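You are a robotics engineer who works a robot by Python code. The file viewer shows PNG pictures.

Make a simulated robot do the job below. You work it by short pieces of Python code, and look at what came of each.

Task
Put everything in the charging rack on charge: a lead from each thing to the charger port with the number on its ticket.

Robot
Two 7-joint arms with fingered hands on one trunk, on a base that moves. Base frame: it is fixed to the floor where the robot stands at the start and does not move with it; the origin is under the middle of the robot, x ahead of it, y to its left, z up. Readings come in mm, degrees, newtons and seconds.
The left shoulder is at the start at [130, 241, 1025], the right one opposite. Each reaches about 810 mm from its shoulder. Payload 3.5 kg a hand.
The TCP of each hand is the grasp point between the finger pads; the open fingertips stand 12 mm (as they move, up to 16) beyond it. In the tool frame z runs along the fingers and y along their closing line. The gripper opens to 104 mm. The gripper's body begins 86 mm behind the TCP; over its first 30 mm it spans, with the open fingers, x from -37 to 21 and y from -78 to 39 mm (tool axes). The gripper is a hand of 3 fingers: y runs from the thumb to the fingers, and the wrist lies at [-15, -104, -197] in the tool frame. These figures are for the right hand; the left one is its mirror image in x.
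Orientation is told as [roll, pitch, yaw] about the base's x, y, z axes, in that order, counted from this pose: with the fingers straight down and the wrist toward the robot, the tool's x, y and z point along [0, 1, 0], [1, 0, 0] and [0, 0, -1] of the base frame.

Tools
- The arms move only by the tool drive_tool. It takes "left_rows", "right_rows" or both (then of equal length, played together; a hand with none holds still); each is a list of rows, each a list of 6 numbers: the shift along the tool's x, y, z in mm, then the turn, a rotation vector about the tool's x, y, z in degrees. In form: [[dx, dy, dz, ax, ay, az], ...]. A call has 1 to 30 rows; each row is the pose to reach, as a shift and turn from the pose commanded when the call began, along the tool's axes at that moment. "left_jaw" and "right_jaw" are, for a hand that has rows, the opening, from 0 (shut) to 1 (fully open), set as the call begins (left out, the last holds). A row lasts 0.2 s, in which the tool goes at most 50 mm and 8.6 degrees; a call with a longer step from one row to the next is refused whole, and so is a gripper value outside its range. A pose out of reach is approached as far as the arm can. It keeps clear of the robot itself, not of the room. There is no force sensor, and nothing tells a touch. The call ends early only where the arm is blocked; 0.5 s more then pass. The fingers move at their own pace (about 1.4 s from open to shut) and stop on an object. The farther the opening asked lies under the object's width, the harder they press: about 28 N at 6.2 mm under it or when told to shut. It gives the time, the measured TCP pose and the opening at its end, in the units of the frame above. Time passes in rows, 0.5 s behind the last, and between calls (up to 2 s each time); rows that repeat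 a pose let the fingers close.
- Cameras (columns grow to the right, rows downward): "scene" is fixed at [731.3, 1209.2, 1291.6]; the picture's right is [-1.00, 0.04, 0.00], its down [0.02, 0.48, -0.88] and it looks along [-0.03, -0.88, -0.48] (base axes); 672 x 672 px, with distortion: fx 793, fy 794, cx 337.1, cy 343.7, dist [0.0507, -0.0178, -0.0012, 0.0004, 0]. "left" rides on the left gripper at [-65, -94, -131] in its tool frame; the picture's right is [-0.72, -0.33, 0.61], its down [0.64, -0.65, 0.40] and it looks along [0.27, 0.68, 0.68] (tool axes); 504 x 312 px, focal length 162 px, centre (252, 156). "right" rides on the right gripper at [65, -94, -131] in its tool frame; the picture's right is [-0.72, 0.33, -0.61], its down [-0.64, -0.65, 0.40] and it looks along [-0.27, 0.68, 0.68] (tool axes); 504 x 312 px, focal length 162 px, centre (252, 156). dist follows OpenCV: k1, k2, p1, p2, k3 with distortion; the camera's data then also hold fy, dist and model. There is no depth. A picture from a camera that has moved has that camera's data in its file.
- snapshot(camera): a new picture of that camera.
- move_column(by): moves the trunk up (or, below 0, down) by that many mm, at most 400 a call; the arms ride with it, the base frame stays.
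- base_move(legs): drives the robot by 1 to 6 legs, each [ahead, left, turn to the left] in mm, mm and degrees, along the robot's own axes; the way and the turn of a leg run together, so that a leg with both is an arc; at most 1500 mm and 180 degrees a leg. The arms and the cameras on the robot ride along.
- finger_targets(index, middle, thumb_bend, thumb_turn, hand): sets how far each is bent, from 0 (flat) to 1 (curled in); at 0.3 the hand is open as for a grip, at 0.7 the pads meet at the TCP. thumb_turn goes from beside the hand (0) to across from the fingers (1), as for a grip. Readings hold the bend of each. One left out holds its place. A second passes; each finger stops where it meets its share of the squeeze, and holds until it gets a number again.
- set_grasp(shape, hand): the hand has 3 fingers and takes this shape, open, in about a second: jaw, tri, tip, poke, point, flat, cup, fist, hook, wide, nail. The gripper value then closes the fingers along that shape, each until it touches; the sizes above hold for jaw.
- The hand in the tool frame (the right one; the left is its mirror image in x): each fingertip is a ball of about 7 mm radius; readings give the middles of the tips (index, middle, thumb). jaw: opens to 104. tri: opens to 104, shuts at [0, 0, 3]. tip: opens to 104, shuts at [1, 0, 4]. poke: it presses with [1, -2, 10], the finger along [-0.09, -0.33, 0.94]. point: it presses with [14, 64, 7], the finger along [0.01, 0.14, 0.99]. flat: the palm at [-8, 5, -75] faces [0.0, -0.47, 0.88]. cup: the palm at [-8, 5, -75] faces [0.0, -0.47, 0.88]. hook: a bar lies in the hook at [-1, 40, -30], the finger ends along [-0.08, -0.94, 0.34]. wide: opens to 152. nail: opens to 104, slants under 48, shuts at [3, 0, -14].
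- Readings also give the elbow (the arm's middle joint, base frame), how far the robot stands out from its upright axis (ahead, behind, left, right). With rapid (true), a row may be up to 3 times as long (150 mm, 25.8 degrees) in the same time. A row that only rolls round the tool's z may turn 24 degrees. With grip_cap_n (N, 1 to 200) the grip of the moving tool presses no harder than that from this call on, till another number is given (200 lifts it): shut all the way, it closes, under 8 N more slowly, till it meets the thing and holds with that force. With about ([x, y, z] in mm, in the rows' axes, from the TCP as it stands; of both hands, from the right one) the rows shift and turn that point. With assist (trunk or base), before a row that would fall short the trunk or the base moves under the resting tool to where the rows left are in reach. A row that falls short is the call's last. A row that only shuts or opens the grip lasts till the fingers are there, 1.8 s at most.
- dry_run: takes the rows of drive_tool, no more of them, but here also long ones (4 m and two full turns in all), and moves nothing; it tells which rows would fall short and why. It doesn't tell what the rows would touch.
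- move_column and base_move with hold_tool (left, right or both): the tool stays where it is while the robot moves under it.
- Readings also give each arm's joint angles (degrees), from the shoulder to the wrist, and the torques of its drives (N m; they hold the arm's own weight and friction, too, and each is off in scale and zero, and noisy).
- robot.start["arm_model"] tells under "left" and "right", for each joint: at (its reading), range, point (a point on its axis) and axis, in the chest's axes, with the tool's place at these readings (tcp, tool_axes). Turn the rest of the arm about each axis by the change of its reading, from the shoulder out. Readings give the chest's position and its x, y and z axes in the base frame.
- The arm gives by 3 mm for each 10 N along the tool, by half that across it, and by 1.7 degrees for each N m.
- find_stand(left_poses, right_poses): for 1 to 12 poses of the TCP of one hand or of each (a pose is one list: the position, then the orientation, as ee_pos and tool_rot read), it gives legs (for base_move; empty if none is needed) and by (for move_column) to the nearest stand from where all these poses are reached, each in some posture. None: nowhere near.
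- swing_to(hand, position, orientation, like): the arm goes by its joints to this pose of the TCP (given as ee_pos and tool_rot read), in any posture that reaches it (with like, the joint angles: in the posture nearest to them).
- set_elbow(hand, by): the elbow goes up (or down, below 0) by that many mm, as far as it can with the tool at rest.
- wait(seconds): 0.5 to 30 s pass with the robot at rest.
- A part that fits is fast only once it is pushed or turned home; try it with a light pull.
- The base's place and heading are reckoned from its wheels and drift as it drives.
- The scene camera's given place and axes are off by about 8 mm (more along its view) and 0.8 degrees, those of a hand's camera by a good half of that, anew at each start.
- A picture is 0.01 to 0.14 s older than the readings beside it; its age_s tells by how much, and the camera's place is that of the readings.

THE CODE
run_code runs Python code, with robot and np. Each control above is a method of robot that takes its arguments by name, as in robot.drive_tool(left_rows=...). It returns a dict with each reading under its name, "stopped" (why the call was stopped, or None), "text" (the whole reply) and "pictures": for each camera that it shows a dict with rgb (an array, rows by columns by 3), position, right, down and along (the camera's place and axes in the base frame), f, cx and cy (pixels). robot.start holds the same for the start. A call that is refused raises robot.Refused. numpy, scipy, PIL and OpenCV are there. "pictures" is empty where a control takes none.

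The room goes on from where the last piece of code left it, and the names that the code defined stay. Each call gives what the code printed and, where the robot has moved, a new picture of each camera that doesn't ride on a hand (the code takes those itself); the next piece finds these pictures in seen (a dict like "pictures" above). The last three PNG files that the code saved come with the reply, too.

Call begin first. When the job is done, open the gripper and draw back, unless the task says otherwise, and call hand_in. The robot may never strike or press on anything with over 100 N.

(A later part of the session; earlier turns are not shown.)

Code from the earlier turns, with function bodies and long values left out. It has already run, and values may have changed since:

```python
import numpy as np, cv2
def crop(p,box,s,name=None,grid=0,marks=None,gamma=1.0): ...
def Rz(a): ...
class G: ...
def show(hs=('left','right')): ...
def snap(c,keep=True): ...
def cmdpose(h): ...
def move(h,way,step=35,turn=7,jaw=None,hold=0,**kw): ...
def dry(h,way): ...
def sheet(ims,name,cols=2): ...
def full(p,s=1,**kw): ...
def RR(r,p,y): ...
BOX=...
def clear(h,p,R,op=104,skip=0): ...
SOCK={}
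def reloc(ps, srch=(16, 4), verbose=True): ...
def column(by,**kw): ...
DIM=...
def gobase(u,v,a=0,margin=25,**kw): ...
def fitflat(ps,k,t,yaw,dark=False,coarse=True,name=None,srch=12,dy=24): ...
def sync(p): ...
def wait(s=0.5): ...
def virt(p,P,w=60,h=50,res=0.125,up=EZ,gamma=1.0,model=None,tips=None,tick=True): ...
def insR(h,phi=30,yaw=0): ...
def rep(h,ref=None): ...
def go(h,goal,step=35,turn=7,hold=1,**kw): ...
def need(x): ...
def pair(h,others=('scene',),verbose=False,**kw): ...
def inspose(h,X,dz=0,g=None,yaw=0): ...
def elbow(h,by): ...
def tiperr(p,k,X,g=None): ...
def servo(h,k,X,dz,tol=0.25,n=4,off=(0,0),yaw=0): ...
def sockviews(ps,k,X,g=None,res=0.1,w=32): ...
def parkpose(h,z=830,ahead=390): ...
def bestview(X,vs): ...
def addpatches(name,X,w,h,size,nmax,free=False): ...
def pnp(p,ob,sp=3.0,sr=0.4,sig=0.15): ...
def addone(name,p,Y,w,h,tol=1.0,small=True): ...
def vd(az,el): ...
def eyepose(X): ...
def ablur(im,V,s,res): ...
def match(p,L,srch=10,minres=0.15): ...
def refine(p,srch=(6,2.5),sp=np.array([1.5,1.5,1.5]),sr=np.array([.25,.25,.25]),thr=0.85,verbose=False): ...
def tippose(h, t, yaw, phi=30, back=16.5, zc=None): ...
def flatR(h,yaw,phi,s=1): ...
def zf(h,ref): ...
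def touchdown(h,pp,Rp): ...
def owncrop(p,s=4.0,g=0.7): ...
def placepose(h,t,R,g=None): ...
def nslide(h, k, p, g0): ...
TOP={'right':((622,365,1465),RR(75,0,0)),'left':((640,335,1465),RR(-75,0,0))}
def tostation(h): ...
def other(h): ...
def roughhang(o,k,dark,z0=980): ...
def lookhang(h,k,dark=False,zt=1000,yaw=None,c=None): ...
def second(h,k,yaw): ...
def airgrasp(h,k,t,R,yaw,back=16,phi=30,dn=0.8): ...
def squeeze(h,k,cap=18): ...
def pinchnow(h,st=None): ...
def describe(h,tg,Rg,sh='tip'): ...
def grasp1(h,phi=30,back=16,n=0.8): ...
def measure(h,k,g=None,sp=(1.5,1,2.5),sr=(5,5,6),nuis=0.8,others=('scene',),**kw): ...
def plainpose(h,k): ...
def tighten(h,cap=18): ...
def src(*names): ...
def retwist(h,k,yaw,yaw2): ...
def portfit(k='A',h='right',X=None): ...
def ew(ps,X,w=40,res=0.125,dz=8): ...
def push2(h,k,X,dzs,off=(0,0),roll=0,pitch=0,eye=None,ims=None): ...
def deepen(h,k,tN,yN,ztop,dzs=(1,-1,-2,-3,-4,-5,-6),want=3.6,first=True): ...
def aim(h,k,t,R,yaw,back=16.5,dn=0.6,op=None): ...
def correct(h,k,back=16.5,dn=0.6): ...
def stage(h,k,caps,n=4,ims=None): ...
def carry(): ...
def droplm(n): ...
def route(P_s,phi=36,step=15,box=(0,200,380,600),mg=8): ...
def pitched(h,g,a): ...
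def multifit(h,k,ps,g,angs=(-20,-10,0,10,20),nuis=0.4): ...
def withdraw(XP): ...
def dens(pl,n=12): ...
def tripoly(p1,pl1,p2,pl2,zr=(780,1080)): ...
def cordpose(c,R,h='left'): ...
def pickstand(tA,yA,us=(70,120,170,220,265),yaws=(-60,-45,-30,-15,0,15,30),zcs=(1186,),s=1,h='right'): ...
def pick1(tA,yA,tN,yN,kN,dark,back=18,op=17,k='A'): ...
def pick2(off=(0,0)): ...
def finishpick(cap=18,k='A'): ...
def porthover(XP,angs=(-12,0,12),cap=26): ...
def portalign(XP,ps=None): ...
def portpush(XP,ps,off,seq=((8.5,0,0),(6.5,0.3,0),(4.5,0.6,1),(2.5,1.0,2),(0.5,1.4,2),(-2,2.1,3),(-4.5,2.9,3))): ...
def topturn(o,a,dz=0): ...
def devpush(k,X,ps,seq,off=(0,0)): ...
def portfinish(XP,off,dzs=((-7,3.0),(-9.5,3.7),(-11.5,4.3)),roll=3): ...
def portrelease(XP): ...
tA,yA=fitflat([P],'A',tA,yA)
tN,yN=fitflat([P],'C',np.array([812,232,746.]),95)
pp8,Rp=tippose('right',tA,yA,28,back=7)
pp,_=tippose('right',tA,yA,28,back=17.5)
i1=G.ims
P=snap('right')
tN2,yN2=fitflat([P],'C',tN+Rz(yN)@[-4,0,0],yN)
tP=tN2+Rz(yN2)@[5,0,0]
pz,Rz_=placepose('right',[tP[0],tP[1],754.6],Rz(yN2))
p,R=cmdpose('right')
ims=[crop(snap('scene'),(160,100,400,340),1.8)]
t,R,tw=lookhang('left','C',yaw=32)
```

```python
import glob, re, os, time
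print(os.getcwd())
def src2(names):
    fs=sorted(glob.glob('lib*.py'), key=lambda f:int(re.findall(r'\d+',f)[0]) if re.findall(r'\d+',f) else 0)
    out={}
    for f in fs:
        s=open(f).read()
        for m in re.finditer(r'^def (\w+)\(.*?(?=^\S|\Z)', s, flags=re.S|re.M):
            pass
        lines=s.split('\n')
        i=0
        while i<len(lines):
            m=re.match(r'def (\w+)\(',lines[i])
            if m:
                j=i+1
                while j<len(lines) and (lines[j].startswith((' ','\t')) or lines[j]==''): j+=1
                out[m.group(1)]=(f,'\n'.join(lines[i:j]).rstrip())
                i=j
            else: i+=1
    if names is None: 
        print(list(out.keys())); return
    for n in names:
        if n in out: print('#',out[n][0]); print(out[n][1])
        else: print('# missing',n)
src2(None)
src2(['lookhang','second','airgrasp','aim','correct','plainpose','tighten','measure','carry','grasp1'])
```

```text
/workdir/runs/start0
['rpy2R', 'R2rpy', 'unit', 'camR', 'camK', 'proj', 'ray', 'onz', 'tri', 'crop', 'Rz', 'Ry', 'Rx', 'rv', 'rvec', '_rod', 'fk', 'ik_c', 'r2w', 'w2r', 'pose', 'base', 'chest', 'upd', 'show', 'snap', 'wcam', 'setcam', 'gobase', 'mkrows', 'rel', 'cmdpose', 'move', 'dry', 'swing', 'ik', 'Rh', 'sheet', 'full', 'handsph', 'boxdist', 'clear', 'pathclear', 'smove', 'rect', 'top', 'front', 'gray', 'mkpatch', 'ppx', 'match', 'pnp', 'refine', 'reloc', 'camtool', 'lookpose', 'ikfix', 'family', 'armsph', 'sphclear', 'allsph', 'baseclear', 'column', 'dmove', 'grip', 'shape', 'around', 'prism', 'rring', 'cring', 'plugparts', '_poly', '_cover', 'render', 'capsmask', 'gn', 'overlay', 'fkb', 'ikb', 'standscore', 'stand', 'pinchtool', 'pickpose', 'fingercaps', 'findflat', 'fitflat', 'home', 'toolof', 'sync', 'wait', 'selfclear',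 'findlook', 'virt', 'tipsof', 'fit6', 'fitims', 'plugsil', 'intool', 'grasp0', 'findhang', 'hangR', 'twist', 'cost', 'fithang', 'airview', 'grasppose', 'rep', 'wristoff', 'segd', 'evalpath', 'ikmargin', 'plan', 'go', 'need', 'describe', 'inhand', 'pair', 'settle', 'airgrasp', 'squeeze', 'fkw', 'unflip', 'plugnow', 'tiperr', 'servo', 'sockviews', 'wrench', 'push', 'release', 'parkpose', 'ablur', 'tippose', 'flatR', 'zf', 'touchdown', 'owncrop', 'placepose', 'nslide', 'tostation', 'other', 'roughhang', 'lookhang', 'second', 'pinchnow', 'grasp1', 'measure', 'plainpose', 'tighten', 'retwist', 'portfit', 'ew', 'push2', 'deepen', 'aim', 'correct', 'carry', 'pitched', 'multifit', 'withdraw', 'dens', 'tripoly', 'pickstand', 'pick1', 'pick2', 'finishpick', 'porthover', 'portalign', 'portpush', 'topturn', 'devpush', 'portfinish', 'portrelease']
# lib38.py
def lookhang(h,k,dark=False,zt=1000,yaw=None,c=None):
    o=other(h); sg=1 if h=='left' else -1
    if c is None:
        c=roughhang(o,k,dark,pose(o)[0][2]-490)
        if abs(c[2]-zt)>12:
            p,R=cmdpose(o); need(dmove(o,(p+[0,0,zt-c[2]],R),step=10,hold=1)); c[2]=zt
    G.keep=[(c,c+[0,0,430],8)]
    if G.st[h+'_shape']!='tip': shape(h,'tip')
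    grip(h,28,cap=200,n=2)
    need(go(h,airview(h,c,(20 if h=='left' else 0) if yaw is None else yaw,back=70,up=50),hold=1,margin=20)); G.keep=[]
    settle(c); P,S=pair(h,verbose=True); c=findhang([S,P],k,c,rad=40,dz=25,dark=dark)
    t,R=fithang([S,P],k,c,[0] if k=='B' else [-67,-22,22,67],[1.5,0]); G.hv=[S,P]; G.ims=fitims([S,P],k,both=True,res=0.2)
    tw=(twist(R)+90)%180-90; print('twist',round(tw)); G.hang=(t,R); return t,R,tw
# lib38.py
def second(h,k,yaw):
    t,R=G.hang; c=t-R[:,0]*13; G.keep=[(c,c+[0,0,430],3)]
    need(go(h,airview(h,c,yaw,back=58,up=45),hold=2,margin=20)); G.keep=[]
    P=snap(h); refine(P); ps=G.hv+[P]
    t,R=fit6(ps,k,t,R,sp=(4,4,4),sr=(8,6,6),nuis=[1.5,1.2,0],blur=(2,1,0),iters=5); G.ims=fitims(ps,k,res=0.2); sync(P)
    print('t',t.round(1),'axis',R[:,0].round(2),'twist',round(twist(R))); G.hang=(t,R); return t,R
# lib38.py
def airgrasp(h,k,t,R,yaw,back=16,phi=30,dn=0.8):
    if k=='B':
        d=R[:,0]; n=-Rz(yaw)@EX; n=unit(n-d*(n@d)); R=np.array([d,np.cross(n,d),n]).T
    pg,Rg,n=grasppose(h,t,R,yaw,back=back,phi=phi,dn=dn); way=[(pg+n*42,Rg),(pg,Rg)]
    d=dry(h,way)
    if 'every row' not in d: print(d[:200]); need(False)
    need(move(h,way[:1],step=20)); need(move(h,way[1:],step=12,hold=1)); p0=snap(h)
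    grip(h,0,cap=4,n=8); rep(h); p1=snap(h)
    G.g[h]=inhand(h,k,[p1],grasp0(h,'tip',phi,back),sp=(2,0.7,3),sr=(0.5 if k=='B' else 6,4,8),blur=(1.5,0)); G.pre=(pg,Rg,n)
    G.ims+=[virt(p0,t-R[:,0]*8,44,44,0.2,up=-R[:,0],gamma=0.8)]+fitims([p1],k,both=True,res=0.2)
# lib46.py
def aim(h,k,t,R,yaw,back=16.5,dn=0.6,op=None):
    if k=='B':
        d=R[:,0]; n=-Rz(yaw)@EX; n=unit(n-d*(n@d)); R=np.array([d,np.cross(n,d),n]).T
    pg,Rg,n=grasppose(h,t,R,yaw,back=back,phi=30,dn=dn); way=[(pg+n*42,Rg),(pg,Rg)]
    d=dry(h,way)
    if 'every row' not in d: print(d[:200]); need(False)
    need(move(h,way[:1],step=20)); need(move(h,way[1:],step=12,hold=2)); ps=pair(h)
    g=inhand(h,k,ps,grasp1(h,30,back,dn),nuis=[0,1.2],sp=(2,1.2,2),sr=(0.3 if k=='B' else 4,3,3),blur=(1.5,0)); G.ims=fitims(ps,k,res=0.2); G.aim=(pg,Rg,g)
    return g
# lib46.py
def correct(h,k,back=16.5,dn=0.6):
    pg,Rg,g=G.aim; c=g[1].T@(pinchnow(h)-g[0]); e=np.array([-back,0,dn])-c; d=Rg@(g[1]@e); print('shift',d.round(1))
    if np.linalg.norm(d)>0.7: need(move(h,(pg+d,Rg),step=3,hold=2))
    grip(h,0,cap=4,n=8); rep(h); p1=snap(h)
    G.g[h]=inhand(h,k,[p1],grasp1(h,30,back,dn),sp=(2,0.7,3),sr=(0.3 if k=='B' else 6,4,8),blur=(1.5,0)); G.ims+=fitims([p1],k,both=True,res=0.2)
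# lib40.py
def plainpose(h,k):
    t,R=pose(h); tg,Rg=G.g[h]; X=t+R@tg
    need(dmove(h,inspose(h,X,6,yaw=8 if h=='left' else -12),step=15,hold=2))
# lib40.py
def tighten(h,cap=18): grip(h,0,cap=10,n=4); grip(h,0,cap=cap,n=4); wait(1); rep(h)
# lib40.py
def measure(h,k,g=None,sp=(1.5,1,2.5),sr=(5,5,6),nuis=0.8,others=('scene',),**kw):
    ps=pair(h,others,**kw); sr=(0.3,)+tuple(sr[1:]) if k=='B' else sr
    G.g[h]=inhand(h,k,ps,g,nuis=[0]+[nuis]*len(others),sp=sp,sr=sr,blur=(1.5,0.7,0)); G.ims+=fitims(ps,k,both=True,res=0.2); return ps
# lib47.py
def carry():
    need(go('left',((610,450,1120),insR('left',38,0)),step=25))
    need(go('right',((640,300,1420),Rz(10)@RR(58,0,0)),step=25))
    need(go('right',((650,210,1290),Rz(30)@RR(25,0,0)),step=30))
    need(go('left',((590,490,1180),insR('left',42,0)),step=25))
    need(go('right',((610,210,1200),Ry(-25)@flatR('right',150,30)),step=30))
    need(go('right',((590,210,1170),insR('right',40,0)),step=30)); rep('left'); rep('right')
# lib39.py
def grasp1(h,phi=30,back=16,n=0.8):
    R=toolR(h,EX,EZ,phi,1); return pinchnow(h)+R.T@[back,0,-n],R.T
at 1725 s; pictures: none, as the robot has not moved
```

```python
src2(['devpush','portfinish','portrelease','porthover','portalign','portpush','withdraw','servo','push2','multifit','pickstand','pick1','pick2','finishpick','deepen','topturn','retwist'])
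t,R=second('left','C',yaw=5)
sheet(G.ims,'a.png')
```

```text
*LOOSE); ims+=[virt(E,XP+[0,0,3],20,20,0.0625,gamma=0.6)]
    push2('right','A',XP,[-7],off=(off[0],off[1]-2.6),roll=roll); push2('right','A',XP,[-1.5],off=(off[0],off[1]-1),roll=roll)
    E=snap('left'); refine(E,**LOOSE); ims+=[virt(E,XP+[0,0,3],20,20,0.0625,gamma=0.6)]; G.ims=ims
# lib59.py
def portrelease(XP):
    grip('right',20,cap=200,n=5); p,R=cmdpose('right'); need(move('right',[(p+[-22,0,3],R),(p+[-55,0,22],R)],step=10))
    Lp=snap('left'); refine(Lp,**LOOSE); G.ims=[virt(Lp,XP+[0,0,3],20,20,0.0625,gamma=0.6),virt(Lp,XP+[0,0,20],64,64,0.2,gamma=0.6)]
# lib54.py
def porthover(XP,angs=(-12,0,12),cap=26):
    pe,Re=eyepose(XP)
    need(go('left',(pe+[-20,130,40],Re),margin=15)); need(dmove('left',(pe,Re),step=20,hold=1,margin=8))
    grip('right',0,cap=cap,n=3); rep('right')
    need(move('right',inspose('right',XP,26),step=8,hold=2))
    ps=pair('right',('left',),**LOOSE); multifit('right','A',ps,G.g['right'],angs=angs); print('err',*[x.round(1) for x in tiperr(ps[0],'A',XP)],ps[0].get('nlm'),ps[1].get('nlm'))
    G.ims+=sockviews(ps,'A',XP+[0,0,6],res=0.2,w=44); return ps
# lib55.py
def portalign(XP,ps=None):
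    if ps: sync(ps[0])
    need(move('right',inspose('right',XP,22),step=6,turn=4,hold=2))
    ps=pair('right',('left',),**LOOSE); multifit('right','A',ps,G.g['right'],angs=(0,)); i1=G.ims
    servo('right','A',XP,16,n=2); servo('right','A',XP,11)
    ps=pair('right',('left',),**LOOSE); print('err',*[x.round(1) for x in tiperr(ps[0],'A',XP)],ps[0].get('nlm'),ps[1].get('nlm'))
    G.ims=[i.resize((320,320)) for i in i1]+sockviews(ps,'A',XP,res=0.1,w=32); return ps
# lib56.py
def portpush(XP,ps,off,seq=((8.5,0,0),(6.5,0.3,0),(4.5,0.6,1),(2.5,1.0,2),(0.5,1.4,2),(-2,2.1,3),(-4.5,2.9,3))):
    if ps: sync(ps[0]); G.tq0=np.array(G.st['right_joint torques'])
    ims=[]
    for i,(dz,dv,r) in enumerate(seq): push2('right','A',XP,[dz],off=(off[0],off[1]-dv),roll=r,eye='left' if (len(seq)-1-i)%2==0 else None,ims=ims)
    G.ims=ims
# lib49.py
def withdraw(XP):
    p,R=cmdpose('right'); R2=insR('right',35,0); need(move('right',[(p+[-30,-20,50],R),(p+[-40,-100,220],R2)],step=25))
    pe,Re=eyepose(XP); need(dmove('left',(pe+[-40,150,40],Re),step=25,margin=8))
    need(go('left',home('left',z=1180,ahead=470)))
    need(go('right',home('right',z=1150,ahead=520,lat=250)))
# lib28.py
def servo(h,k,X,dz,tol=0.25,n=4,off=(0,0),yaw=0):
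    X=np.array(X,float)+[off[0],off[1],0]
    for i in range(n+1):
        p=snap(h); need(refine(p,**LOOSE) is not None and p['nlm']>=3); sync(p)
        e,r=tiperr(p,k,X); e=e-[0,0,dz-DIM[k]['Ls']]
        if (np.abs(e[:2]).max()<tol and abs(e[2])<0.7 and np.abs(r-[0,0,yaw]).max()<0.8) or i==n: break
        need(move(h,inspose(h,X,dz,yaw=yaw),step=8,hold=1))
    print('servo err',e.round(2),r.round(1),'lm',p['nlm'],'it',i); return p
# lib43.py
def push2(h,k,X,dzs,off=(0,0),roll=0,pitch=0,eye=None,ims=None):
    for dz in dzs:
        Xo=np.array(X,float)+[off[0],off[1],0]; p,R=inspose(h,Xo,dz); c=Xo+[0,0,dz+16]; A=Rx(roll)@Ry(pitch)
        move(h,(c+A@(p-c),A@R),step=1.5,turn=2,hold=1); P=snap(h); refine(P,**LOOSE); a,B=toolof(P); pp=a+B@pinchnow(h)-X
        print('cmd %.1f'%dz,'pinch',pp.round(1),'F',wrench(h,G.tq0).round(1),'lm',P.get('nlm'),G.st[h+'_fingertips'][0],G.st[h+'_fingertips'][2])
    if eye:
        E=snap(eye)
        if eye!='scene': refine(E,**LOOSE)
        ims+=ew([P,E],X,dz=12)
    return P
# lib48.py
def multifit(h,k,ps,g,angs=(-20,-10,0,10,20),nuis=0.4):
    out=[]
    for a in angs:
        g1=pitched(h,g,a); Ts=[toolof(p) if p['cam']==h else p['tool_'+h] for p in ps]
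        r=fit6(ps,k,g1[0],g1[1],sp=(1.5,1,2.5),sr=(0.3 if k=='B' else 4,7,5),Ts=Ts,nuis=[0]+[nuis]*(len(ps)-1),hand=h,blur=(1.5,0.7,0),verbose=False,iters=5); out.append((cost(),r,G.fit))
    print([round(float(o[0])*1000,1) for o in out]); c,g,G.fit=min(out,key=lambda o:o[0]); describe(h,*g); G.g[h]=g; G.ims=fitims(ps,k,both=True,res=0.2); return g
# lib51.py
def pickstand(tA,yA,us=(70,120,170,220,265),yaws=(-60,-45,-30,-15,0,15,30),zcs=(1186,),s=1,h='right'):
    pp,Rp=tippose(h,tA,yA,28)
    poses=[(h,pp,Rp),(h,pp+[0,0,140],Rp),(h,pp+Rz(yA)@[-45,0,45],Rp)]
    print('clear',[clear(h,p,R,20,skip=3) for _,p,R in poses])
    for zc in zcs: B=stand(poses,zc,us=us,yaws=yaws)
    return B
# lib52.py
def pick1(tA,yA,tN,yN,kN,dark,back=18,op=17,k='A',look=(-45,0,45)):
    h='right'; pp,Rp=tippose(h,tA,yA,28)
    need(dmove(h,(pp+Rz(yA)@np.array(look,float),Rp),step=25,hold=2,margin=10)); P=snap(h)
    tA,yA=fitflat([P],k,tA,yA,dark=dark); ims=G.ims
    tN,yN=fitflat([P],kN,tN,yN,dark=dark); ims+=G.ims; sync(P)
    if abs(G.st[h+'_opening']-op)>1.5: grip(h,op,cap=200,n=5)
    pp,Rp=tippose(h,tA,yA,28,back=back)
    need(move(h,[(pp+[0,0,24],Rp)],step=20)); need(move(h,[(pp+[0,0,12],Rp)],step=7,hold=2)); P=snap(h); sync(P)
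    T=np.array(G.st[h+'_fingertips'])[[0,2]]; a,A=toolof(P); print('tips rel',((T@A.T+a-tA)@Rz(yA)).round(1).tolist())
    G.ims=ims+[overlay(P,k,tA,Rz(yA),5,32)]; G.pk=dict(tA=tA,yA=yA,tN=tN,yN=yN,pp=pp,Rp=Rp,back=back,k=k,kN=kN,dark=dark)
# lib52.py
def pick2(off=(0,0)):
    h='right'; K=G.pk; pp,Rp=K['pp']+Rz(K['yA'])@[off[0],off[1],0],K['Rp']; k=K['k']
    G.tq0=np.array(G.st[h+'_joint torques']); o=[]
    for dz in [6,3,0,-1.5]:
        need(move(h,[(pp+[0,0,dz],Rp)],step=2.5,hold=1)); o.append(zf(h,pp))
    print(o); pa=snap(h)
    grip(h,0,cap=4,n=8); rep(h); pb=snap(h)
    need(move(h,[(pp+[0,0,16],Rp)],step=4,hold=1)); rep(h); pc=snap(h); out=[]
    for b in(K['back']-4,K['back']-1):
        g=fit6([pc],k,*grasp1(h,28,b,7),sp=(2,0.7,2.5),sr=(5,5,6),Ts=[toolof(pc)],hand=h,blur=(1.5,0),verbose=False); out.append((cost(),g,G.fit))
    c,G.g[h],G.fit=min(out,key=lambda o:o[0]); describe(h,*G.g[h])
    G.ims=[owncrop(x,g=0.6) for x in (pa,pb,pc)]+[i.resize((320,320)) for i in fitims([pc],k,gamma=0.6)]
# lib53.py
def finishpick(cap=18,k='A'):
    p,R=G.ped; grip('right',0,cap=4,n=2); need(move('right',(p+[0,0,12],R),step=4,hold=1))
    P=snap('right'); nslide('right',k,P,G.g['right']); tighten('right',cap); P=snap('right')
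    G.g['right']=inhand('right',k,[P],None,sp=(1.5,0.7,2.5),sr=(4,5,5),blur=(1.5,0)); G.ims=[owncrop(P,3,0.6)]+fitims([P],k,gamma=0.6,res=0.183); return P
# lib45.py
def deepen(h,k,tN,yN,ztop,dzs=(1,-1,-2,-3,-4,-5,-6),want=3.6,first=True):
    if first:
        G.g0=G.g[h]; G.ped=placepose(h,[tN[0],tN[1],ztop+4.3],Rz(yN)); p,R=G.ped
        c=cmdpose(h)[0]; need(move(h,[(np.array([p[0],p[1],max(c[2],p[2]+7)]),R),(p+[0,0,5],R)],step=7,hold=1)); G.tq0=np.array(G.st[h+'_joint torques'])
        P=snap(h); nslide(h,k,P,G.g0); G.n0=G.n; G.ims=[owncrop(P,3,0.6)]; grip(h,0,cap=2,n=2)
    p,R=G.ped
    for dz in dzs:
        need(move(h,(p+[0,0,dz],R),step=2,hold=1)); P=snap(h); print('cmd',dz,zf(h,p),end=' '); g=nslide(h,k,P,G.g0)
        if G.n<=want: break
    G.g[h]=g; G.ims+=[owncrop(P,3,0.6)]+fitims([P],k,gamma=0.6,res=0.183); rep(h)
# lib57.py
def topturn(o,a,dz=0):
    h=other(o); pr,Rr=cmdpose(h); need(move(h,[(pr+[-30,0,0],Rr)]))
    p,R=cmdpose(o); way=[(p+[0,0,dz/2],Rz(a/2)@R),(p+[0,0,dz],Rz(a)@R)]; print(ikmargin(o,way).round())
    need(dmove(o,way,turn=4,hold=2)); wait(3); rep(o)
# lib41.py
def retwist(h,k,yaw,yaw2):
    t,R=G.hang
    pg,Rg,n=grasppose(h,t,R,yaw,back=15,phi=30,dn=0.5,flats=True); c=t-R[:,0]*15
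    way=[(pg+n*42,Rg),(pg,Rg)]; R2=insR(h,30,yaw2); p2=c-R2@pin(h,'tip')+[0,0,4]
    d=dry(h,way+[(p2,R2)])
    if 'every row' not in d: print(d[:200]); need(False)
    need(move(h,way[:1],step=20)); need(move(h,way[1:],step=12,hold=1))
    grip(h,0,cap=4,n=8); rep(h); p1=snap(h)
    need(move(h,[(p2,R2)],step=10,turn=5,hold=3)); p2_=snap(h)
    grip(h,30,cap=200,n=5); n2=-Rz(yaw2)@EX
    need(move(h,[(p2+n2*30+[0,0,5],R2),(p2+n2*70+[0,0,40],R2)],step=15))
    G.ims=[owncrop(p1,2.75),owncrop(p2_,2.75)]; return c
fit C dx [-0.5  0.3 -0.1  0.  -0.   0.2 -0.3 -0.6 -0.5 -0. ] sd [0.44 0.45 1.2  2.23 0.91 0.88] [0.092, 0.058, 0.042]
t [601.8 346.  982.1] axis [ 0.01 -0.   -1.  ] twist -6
at 1728 s; pictures: scene, a.png
```

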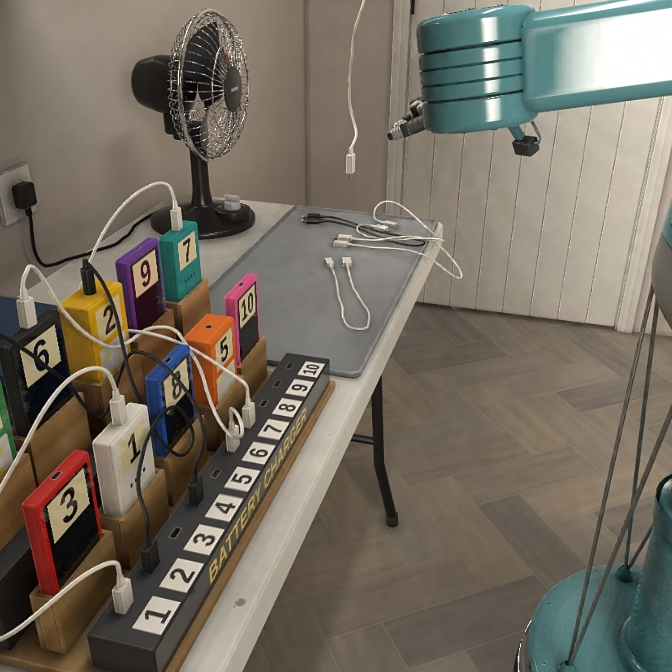

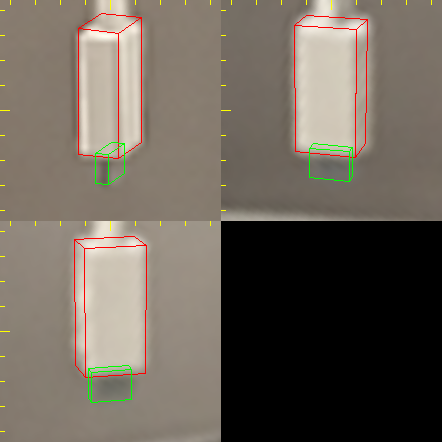

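```python
airgrasp('left','C',t,R,-6,back=16.5,dn=1.2)
sheet(G.ims,'a.png')
```

```text
left  op 6.5 [-1.3, 8.8, 5.3] [-0.5, -15.2, 2.9]
fit C dx [-0.9 -0.4 -5.5  0.9 -0.7  1.4] sd [0.56 0.66 1.36 5.57 3.75 3.94] [0.121]
left pinch(back,w,n) [15.6 -1.5  5.7] rot(tw,pitch,yaw) [ 0.9 -0.7  1.4] tip [-17.8  -0.7  20.6]
at 1733 s; pictures: scene, a.png
```

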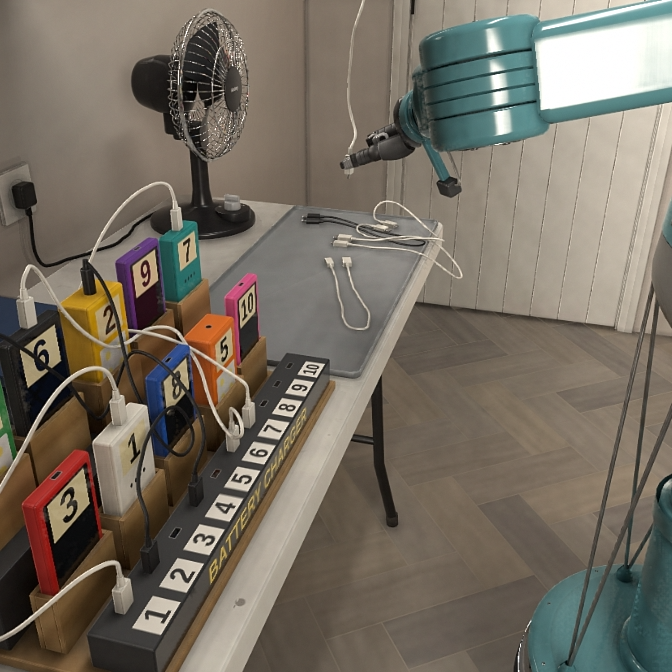

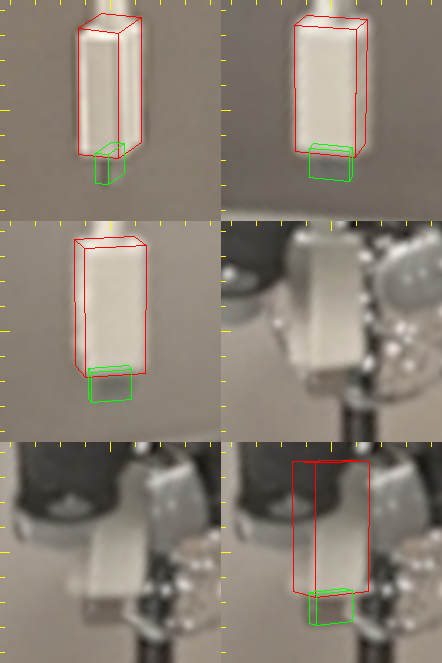

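```python
src2(['devpush','portfinish','release','sockviews','home','tostation'])
import inspect
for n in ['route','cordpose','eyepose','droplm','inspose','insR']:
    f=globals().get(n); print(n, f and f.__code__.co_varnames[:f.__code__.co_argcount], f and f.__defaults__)
print(BOX.keys() if hasattr(BOX,'keys') else BOX)
```

```text
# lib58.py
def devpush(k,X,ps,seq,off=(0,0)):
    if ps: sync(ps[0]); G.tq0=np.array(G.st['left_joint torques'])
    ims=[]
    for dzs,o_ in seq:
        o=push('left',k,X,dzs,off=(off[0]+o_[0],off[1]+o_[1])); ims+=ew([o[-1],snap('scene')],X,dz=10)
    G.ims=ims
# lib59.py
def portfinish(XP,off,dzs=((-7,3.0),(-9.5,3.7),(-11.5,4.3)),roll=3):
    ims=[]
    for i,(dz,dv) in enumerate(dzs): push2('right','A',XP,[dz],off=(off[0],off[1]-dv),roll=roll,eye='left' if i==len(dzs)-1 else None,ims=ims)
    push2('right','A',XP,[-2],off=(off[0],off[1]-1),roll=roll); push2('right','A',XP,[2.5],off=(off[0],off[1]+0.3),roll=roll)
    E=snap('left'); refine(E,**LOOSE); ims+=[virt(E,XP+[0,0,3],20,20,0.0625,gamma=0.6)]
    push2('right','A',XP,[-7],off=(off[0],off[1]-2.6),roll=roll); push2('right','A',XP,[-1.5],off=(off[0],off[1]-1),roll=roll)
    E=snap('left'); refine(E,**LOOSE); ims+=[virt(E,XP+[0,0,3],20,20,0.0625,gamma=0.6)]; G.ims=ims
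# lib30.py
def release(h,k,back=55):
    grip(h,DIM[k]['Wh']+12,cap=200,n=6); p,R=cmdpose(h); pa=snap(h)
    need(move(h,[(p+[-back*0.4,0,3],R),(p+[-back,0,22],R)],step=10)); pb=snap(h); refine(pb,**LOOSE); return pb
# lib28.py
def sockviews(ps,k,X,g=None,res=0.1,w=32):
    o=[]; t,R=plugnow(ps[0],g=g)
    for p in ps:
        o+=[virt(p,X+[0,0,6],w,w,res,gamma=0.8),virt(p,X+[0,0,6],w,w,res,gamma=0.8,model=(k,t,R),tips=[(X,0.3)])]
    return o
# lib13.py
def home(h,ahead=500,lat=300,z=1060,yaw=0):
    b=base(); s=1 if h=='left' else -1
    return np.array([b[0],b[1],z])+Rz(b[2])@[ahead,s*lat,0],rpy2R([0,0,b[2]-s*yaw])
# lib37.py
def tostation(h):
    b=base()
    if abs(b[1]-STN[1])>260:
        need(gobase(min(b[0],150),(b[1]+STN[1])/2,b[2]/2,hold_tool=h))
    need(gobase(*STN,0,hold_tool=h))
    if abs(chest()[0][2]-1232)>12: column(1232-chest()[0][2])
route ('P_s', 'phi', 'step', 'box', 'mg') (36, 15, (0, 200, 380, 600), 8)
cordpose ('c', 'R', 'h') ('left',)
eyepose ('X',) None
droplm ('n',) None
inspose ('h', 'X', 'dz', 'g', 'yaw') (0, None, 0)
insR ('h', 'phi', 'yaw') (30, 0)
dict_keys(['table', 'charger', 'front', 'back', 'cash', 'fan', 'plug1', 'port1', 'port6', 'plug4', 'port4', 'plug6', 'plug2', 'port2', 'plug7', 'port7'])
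at 1733 s; pictures: none, as the robot has not moved
```

```python
G.g['left']=grasp1('left',30,16.5,3)
plainpose('left','C'); G.ims=[]
ps=measure('left','C',sp=(1.5,1,3),sr=(12,6,6)); rep('left')
sheet(G.ims+[owncrop(ps[0],2.75)],'a.png')
```

```text
fit C dx [-1.  -0.7  0.5 -0.9  2.2 -0.5 -0.4 -0.2] sd [0.61 0.74 0.99 7.13 2.68 3.94] [0.049, 0.086]
left pinch(back,w,n) [15.5  0.5  1.9] rot(tw,pitch,yaw) [-0.9  2.2 -0.5] tip [-19.   -3.6  18.2]
left  op 6.5 [-1.3, 8.8, 5.3] [-0.5, -15.2, 2.9]
at 1734 s; pictures: scene, a.png
```

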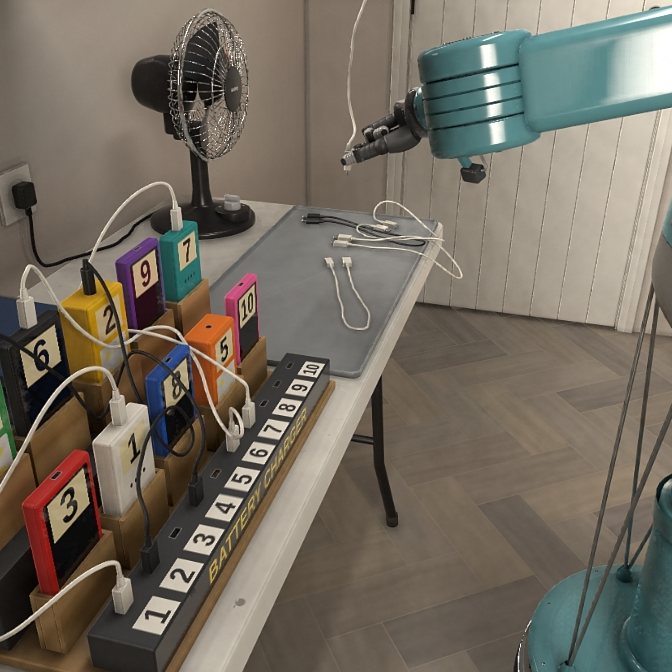

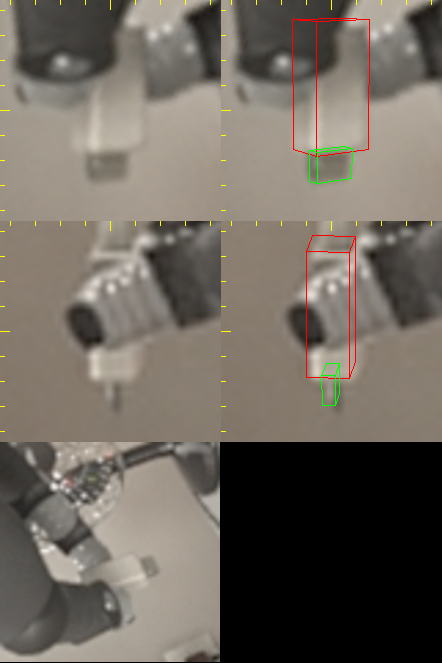

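```python
tighten('left',18); G.ims=[]
ps=measure('left','C',sp=(1.5,1,2.5),sr=(5,6,6)); rep('left')
sheet(G.ims+[owncrop(ps[0],2.75)],'a.png')
```

```text
left  op 2.4 [-1.2, 7.5, 4.7] [0.0, -13.7, 2.6]
fit C dx [-0.3 -0.5  0.4 -0.7  0.6 -0.9 -0.3 -0.3] sd [0.63 0.78 0.86 4.15 1.54 4.2 ] [0.046, 0.083]
left pinch(back,w,n) [15.3  0.8  1.3] rot(tw,pitch,yaw) [-1.7  2.8 -1.4] tip [-18.9  -4.2  17.7]
left  op 2.4 [-1.2, 7.5, 4.7] [0.0, -13.7, 2.6]
at 1737 s; pictures: scene, a.png
```

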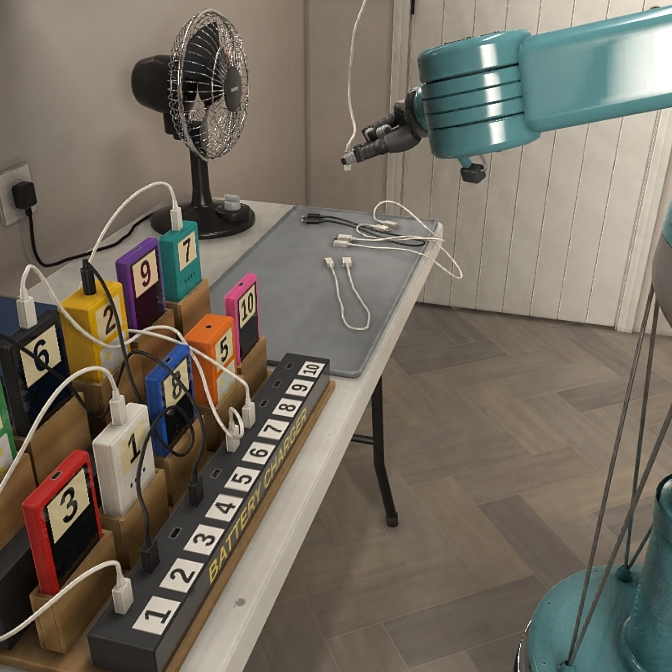

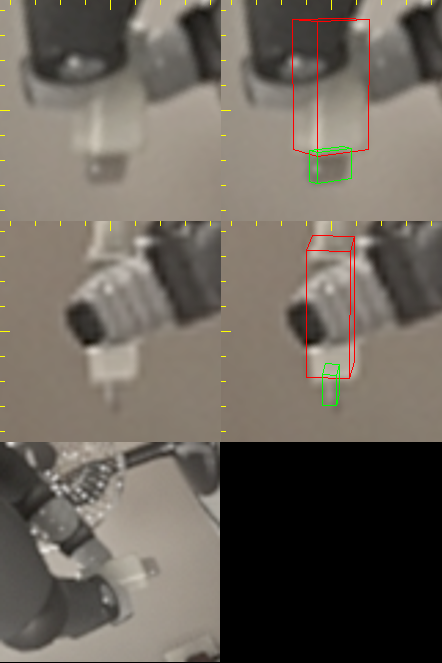

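```python
carry()
X=np.array(SOCK[9],float); print(X, SOCK[7], SOCK[2], SOCK[5], SOCK[10])
need(gobase(70,495,0)); column(-45,hold_tool='both'); reloc([snap('left'),snap('right')]); show()
```

```text
left  op 0.2 [-1.2, 7.5, 4.7] [1.3, -13.9, 4.5]
right  op 6.7 [0.8, 10.2, 4.5] [1.2, -12.2, 2.6]
[752.1  666.94 974.7 ] [752.1  570.72 962.36] [752.1  763.16 964.78] [675.1  666.94 891.31] [675.1  570.72 901.09]
left dx [-1.03 -0.41 -0.16  0.05  0.02 -0.18] lm 13/15 med 0.14
right dx [-2.82 -0.19  0.66  0.17 -0.02 -0.35] lm 7/7 med 0.11
left [ 609.1  584.4 1179.8] rpy [ 48.1  -0.2 -90.1] open 0.2 q [128, 47, -99, 114, 86, -41, -28]
right [ 607.2  306.1 1171.9] rpy [-50.2  -0.2  90. ] open 6.9 q [70, 42, -24, 116, 75, -82, -53]
base [ 69.7 496.7  -0.4] chest [ 119.  495. 1186.] t 1757.2
at 1757 s; pictures: scene
```

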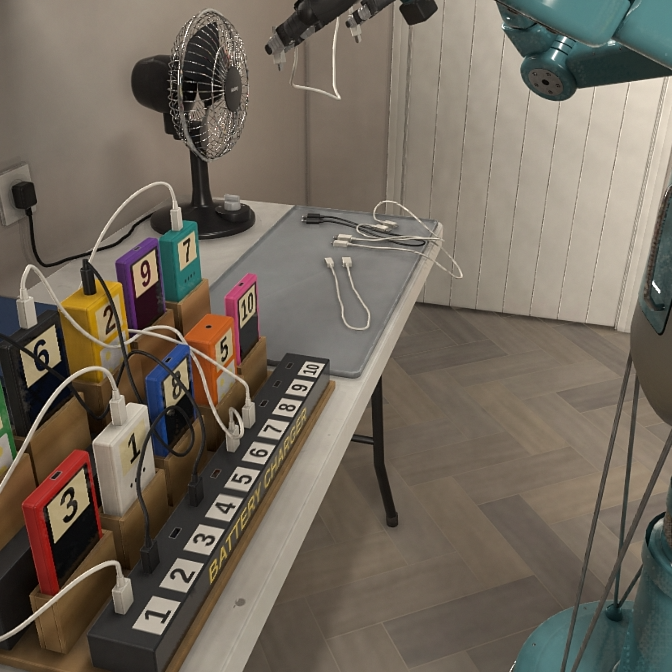

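```python
need(go('right',((640,X[1]-280,1150),insR('right',38,0))))
need(go('left',inspose('left',X,60),hold=2)); show()
ps=pair('left'); multifit('left','C',ps,G.g['left'],angs=(-8,0,8),nuis=0.6)
sheet(G.ims+[owncrop(ps[0],2.75),virt(ps[1],X+[0,0,40],160,160,0.5)],'a.png'); full(ps[0],'b.png')
```

```text
left [ 747.8  661.7 1053.7] rpy [ 57.3  -1.4 -91.5] open 0.2 q [101, 48, -97, 89, 99, -20, -75]
right [ 638.5  384.3 1150.5] rpy [-52.   -0.2  89.9] open 7.6 q [72, 31, -34, 112, 61, -78, -49]
base [ 69.8 496.7  -0.4] chest [ 118.  495. 1186.] t 1762.6
[9.4, 9.2, 7.1]
left pinch(back,w,n) [15.   1.2  2.8] rot(tw,pitch,yaw) [-0.8  8.1 -1.3] tip [-16.5  -4.6  20.4]
Traceback (most recent call last):
  File "code279", line 4, in <module>
    sheet(G.ims+[owncrop(ps[0],2.75),virt(ps[1],X+[0,0,40],160,160,0.5)],'a.png'); full(ps[0],'b.png')
                                                                                   ~~~~^^^^^^^^^^^^^^^
ValueError: invalid literal for int() with base 10: 'b.pngb.pngb.pngb.pngb.pngb.pngb.pngb.pngb.pngb.pngb.pngb.pngb.pngb.pngb.pngb.pngb.pngb.pngb.pngb.pngb.pngb.pngb.pngb.pngb.pngb.pngb.pngb.pngb.pngb.pngb.pngb.pngb.pngb.pngb.pngb.pngb.pngb.pngb.pngb.pn
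at 1763 s; pictures: scene, a.png
```

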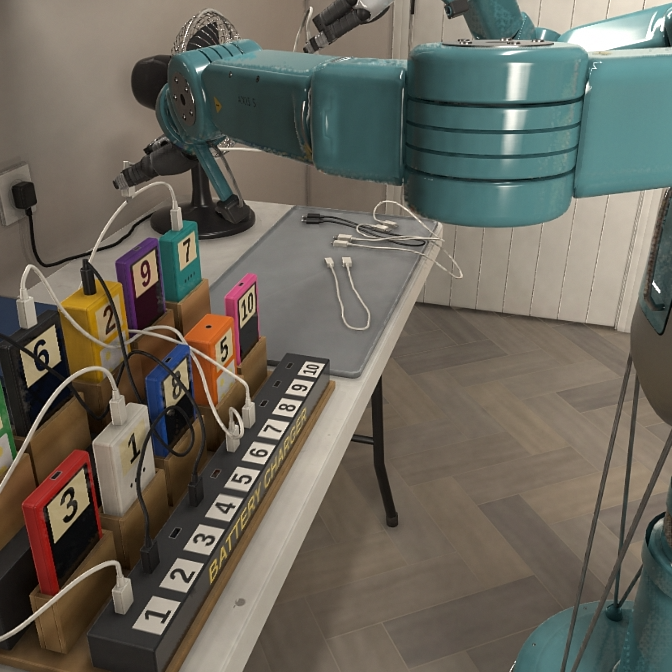

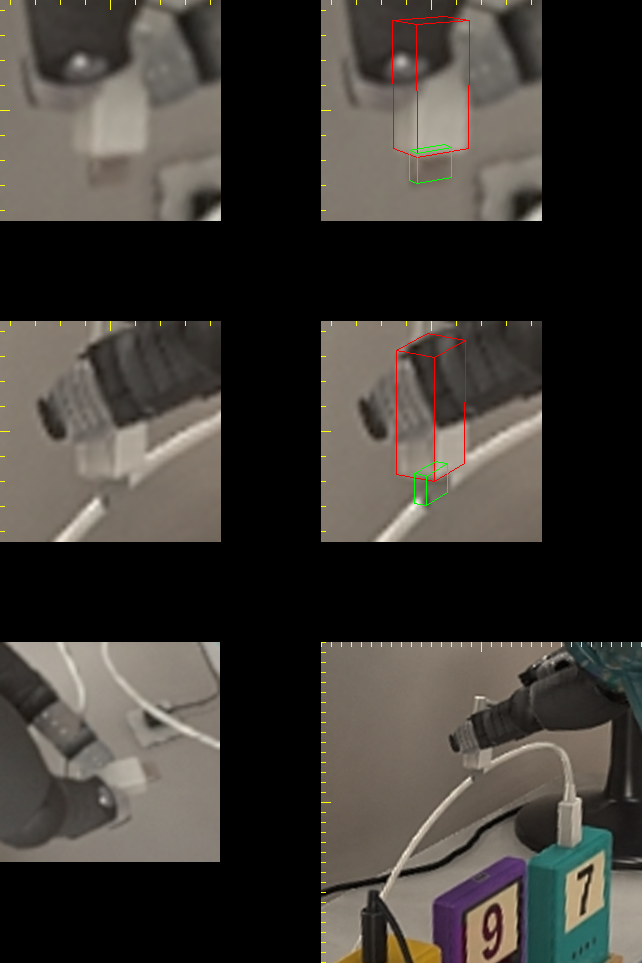

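```python
src2(['full','tripoly','virt','ew'])
P=ps[0]
im=full(P); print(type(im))
sheet([virt(P,X+[0,0,30],200,200,0.4),virt(ps[1],X+[0,0,30],200,200,0.4)],'a.png'); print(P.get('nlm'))
```

```text
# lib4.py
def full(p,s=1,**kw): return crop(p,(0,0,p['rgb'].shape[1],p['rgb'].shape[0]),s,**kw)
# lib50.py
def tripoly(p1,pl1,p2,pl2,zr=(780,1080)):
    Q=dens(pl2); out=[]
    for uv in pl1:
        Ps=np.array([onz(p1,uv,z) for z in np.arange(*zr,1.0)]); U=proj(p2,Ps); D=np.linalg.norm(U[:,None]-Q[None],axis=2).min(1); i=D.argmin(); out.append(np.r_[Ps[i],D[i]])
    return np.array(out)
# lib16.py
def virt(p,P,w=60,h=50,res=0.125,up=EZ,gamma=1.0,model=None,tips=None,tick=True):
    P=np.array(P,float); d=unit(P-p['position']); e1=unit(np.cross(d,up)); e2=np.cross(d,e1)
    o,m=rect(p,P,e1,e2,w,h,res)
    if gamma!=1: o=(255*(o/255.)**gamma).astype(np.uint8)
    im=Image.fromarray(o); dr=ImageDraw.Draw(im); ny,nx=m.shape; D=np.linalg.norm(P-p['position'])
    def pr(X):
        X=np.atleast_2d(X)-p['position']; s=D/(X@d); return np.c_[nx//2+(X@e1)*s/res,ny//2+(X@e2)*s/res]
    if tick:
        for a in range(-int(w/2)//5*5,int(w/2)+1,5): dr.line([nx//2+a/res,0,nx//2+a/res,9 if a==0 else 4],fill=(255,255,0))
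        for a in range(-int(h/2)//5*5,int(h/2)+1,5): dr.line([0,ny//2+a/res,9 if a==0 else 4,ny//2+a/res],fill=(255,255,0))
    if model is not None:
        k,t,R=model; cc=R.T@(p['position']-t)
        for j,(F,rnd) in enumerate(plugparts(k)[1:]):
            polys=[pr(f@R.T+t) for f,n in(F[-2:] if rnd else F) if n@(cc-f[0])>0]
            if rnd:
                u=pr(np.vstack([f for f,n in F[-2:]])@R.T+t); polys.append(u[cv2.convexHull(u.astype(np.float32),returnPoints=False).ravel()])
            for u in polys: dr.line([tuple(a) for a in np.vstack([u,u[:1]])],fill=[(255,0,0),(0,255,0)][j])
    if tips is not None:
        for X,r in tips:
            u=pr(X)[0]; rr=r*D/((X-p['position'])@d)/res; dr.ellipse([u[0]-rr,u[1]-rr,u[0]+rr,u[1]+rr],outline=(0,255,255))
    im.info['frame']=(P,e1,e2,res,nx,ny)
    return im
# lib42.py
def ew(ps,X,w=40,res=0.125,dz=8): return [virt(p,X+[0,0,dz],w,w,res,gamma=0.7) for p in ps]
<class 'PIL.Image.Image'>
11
at 1763 s; pictures: a.png
```

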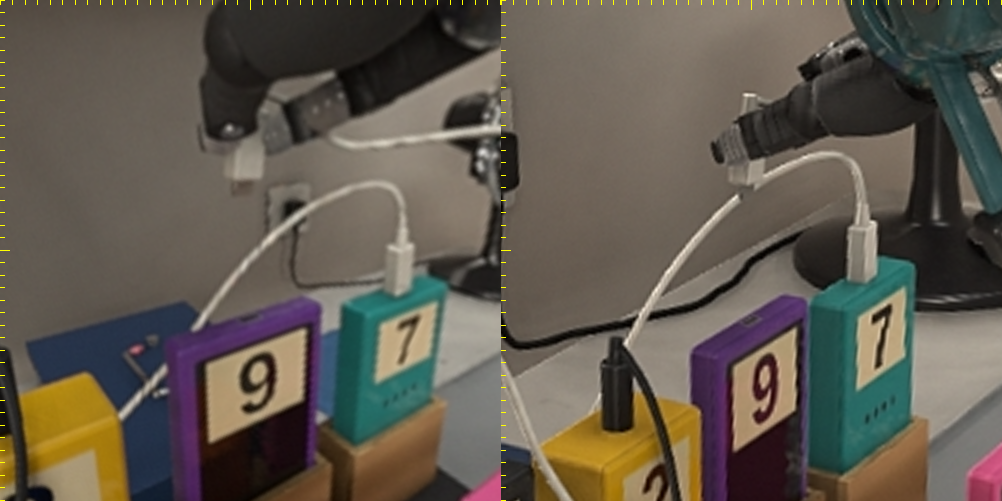

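```python
print(G.st['left_joint angles'] if 'left_joint angles' in G.st else [k for k in G.st if k.startswith('left')])
elbow('left',-45)
need(move('left',inspose('left',X,24),step=10,hold=2)); show()
ps=pair('left'); multifit('left','C',ps,G.g['left'],angs=(-8,0,8),nuis=0.6)
print(*[x.round(1) for x in tiperr(ps[0],'C',X)])
sheet(G.ims+sockviews(ps,'C',X+[0,0,6],res=0.2,w=44),'a.png')
```

```text
[101.3, 47.6, -97.0, 88.7, 98.8, -20.0, -74.9]
left [ 745.8  662.2 1015.3] rpy [ 52.   -1.2 -91. ] open 0.2 q [86, 46, -78, 86, 91, -31, -74]
right [ 638.7  384.4 1150.2] rpy [-52.   -0.2  89.9] open 7.6 q [72, 31, -34, 112, 61, -78, -49]
base [ 69.8 496.7  -0.4] chest [ 119.  495. 1186.] t 1765.1
[9.7, 10.0, 11.5]
left pinch(back,w,n) [14.9  1.4  3.9] rot(tw,pitch,yaw) [-1.1  0.8 -3.9] tip [-17.6  -5.3  19. ]
[-3.3  2.3 15.8] [ 2.9  7.4 -0.1]
at 1765 s; pictures: scene, a.png
```

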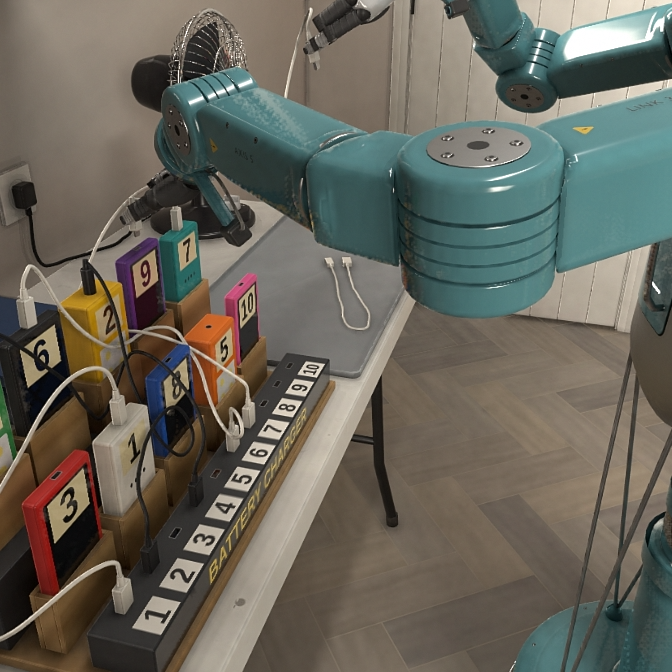

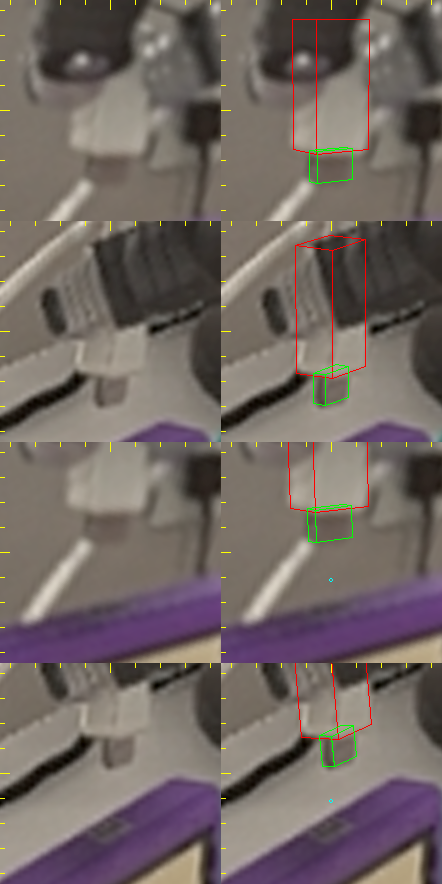

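```python
sync(ps[0]); need(move('left',inspose('left',X,20),step=6,turn=4,hold=2))
ps=pair('left'); multifit('left','C',ps,G.g['left'],angs=(-4,0,4),nuis=0.6); i1=G.ims
servo('left','C',X,14,n=2); servo('left','C',X,DIM['C']['Ls']+2.3)
ps=pair('left'); print(*[x.round(1) for x in tiperr(ps[0],'C',X)])
sheet([i.resize((320,320)) for i in i1]+sockviews(ps,'C',X),'a.png')
```

```text
[14.0, 14.0, 14.3]
left pinch(back,w,n) [14.9  1.5  4.3] rot(tw,pitch,yaw) [-1.2  0.5 -4.6] tip [-17.5  -5.7  19.2]
servo err [ 0.34  0.78 -0.29] [ 0.2 -0.   0.1] lm 15 it 2
servo err [ 0.3  -0.2  -0.82] [-0.2  0.4 -0.1] lm 14 it 4
[ 0.2 -0.1  1.5] [-0.3  0.3 -0.2]
at 1770 s; pictures: scene, a.png
```

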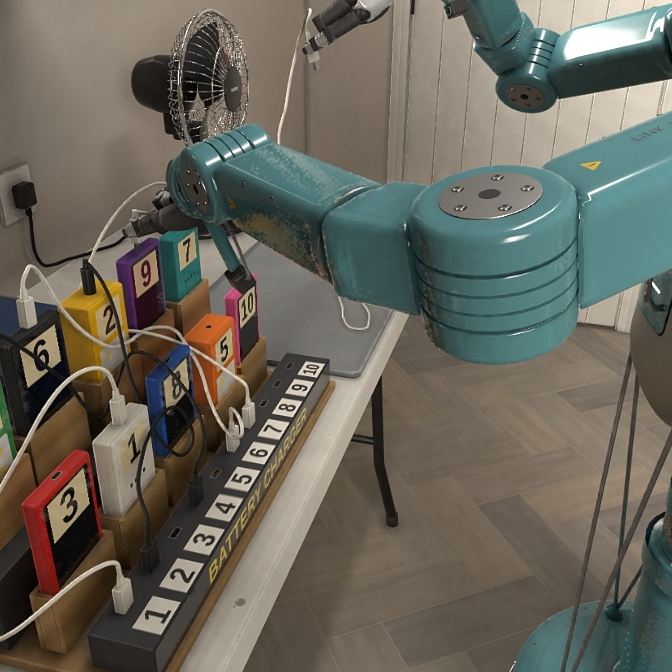

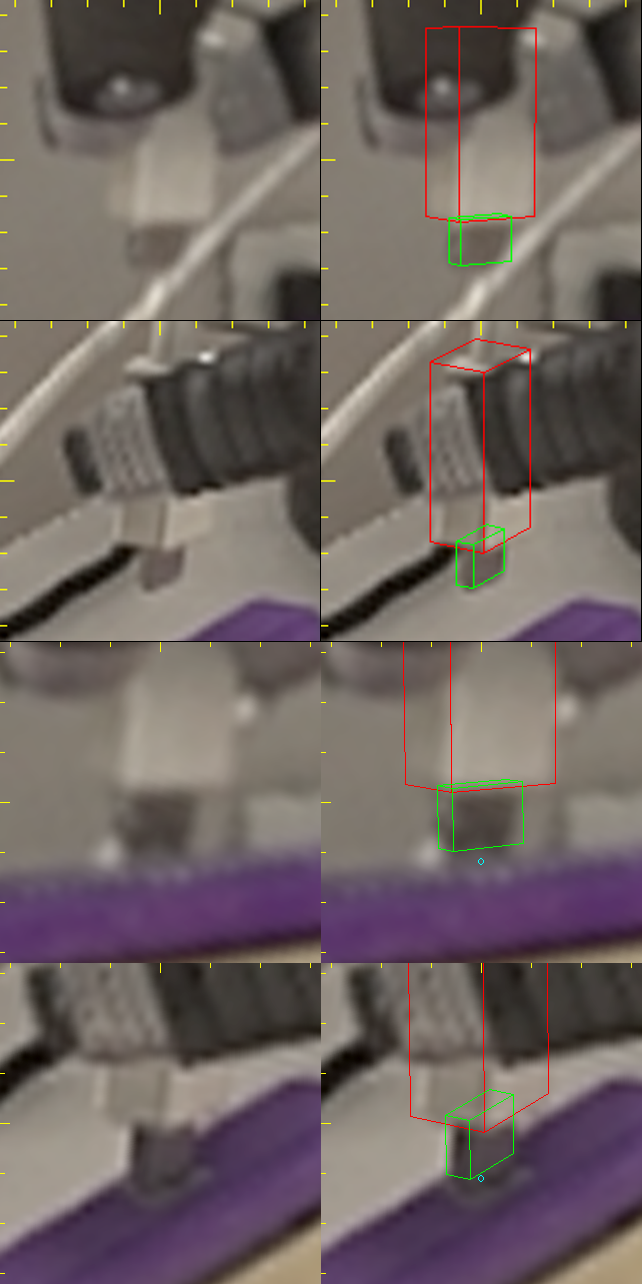

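```python
devpush('C',X,ps,(([6.5,4.5],(.3,.2)),([2.5,.5],(.7,.4))))
sheet(G.ims,'a.png')
```

```text
cmd 6.5 is 6.73 xy [-0.05  0.18] rot [-0.1 -0.2  0.3] F [ 1.9 -1.  -1.1] lm 15 [-1.2, 7.5, 4.7] [2.0, -13.5, 3.5]
cmd 4.5 is 5.94 xy [0.06 0.4 ] rot [-0.1 -0.2  0.3] F [ 0.2 -0.3  0.4] lm 15 [-1.2, 7.5, 4.7] [2.0, -13.5, 3.5]
cmd 2.5 is 4.62 xy [-0.77 -0.51] rot [-0.1 -0.6  0.2] F [ 1.4 -1.8  1.9] lm 15 [-1.2, 7.5, 4.7] [3.1, -13.1, 3.4]
cmd 0.5 is 3.49 xy [ 0.18 -1.88] rot [-0.1 -0.6  0. ] F [-1.5 -1.   4. ] lm 14 [-1.2, 7.5, 4.7] [4.7, -13.0, 3.1]
at 1773 s; pictures: scene, a.png
```

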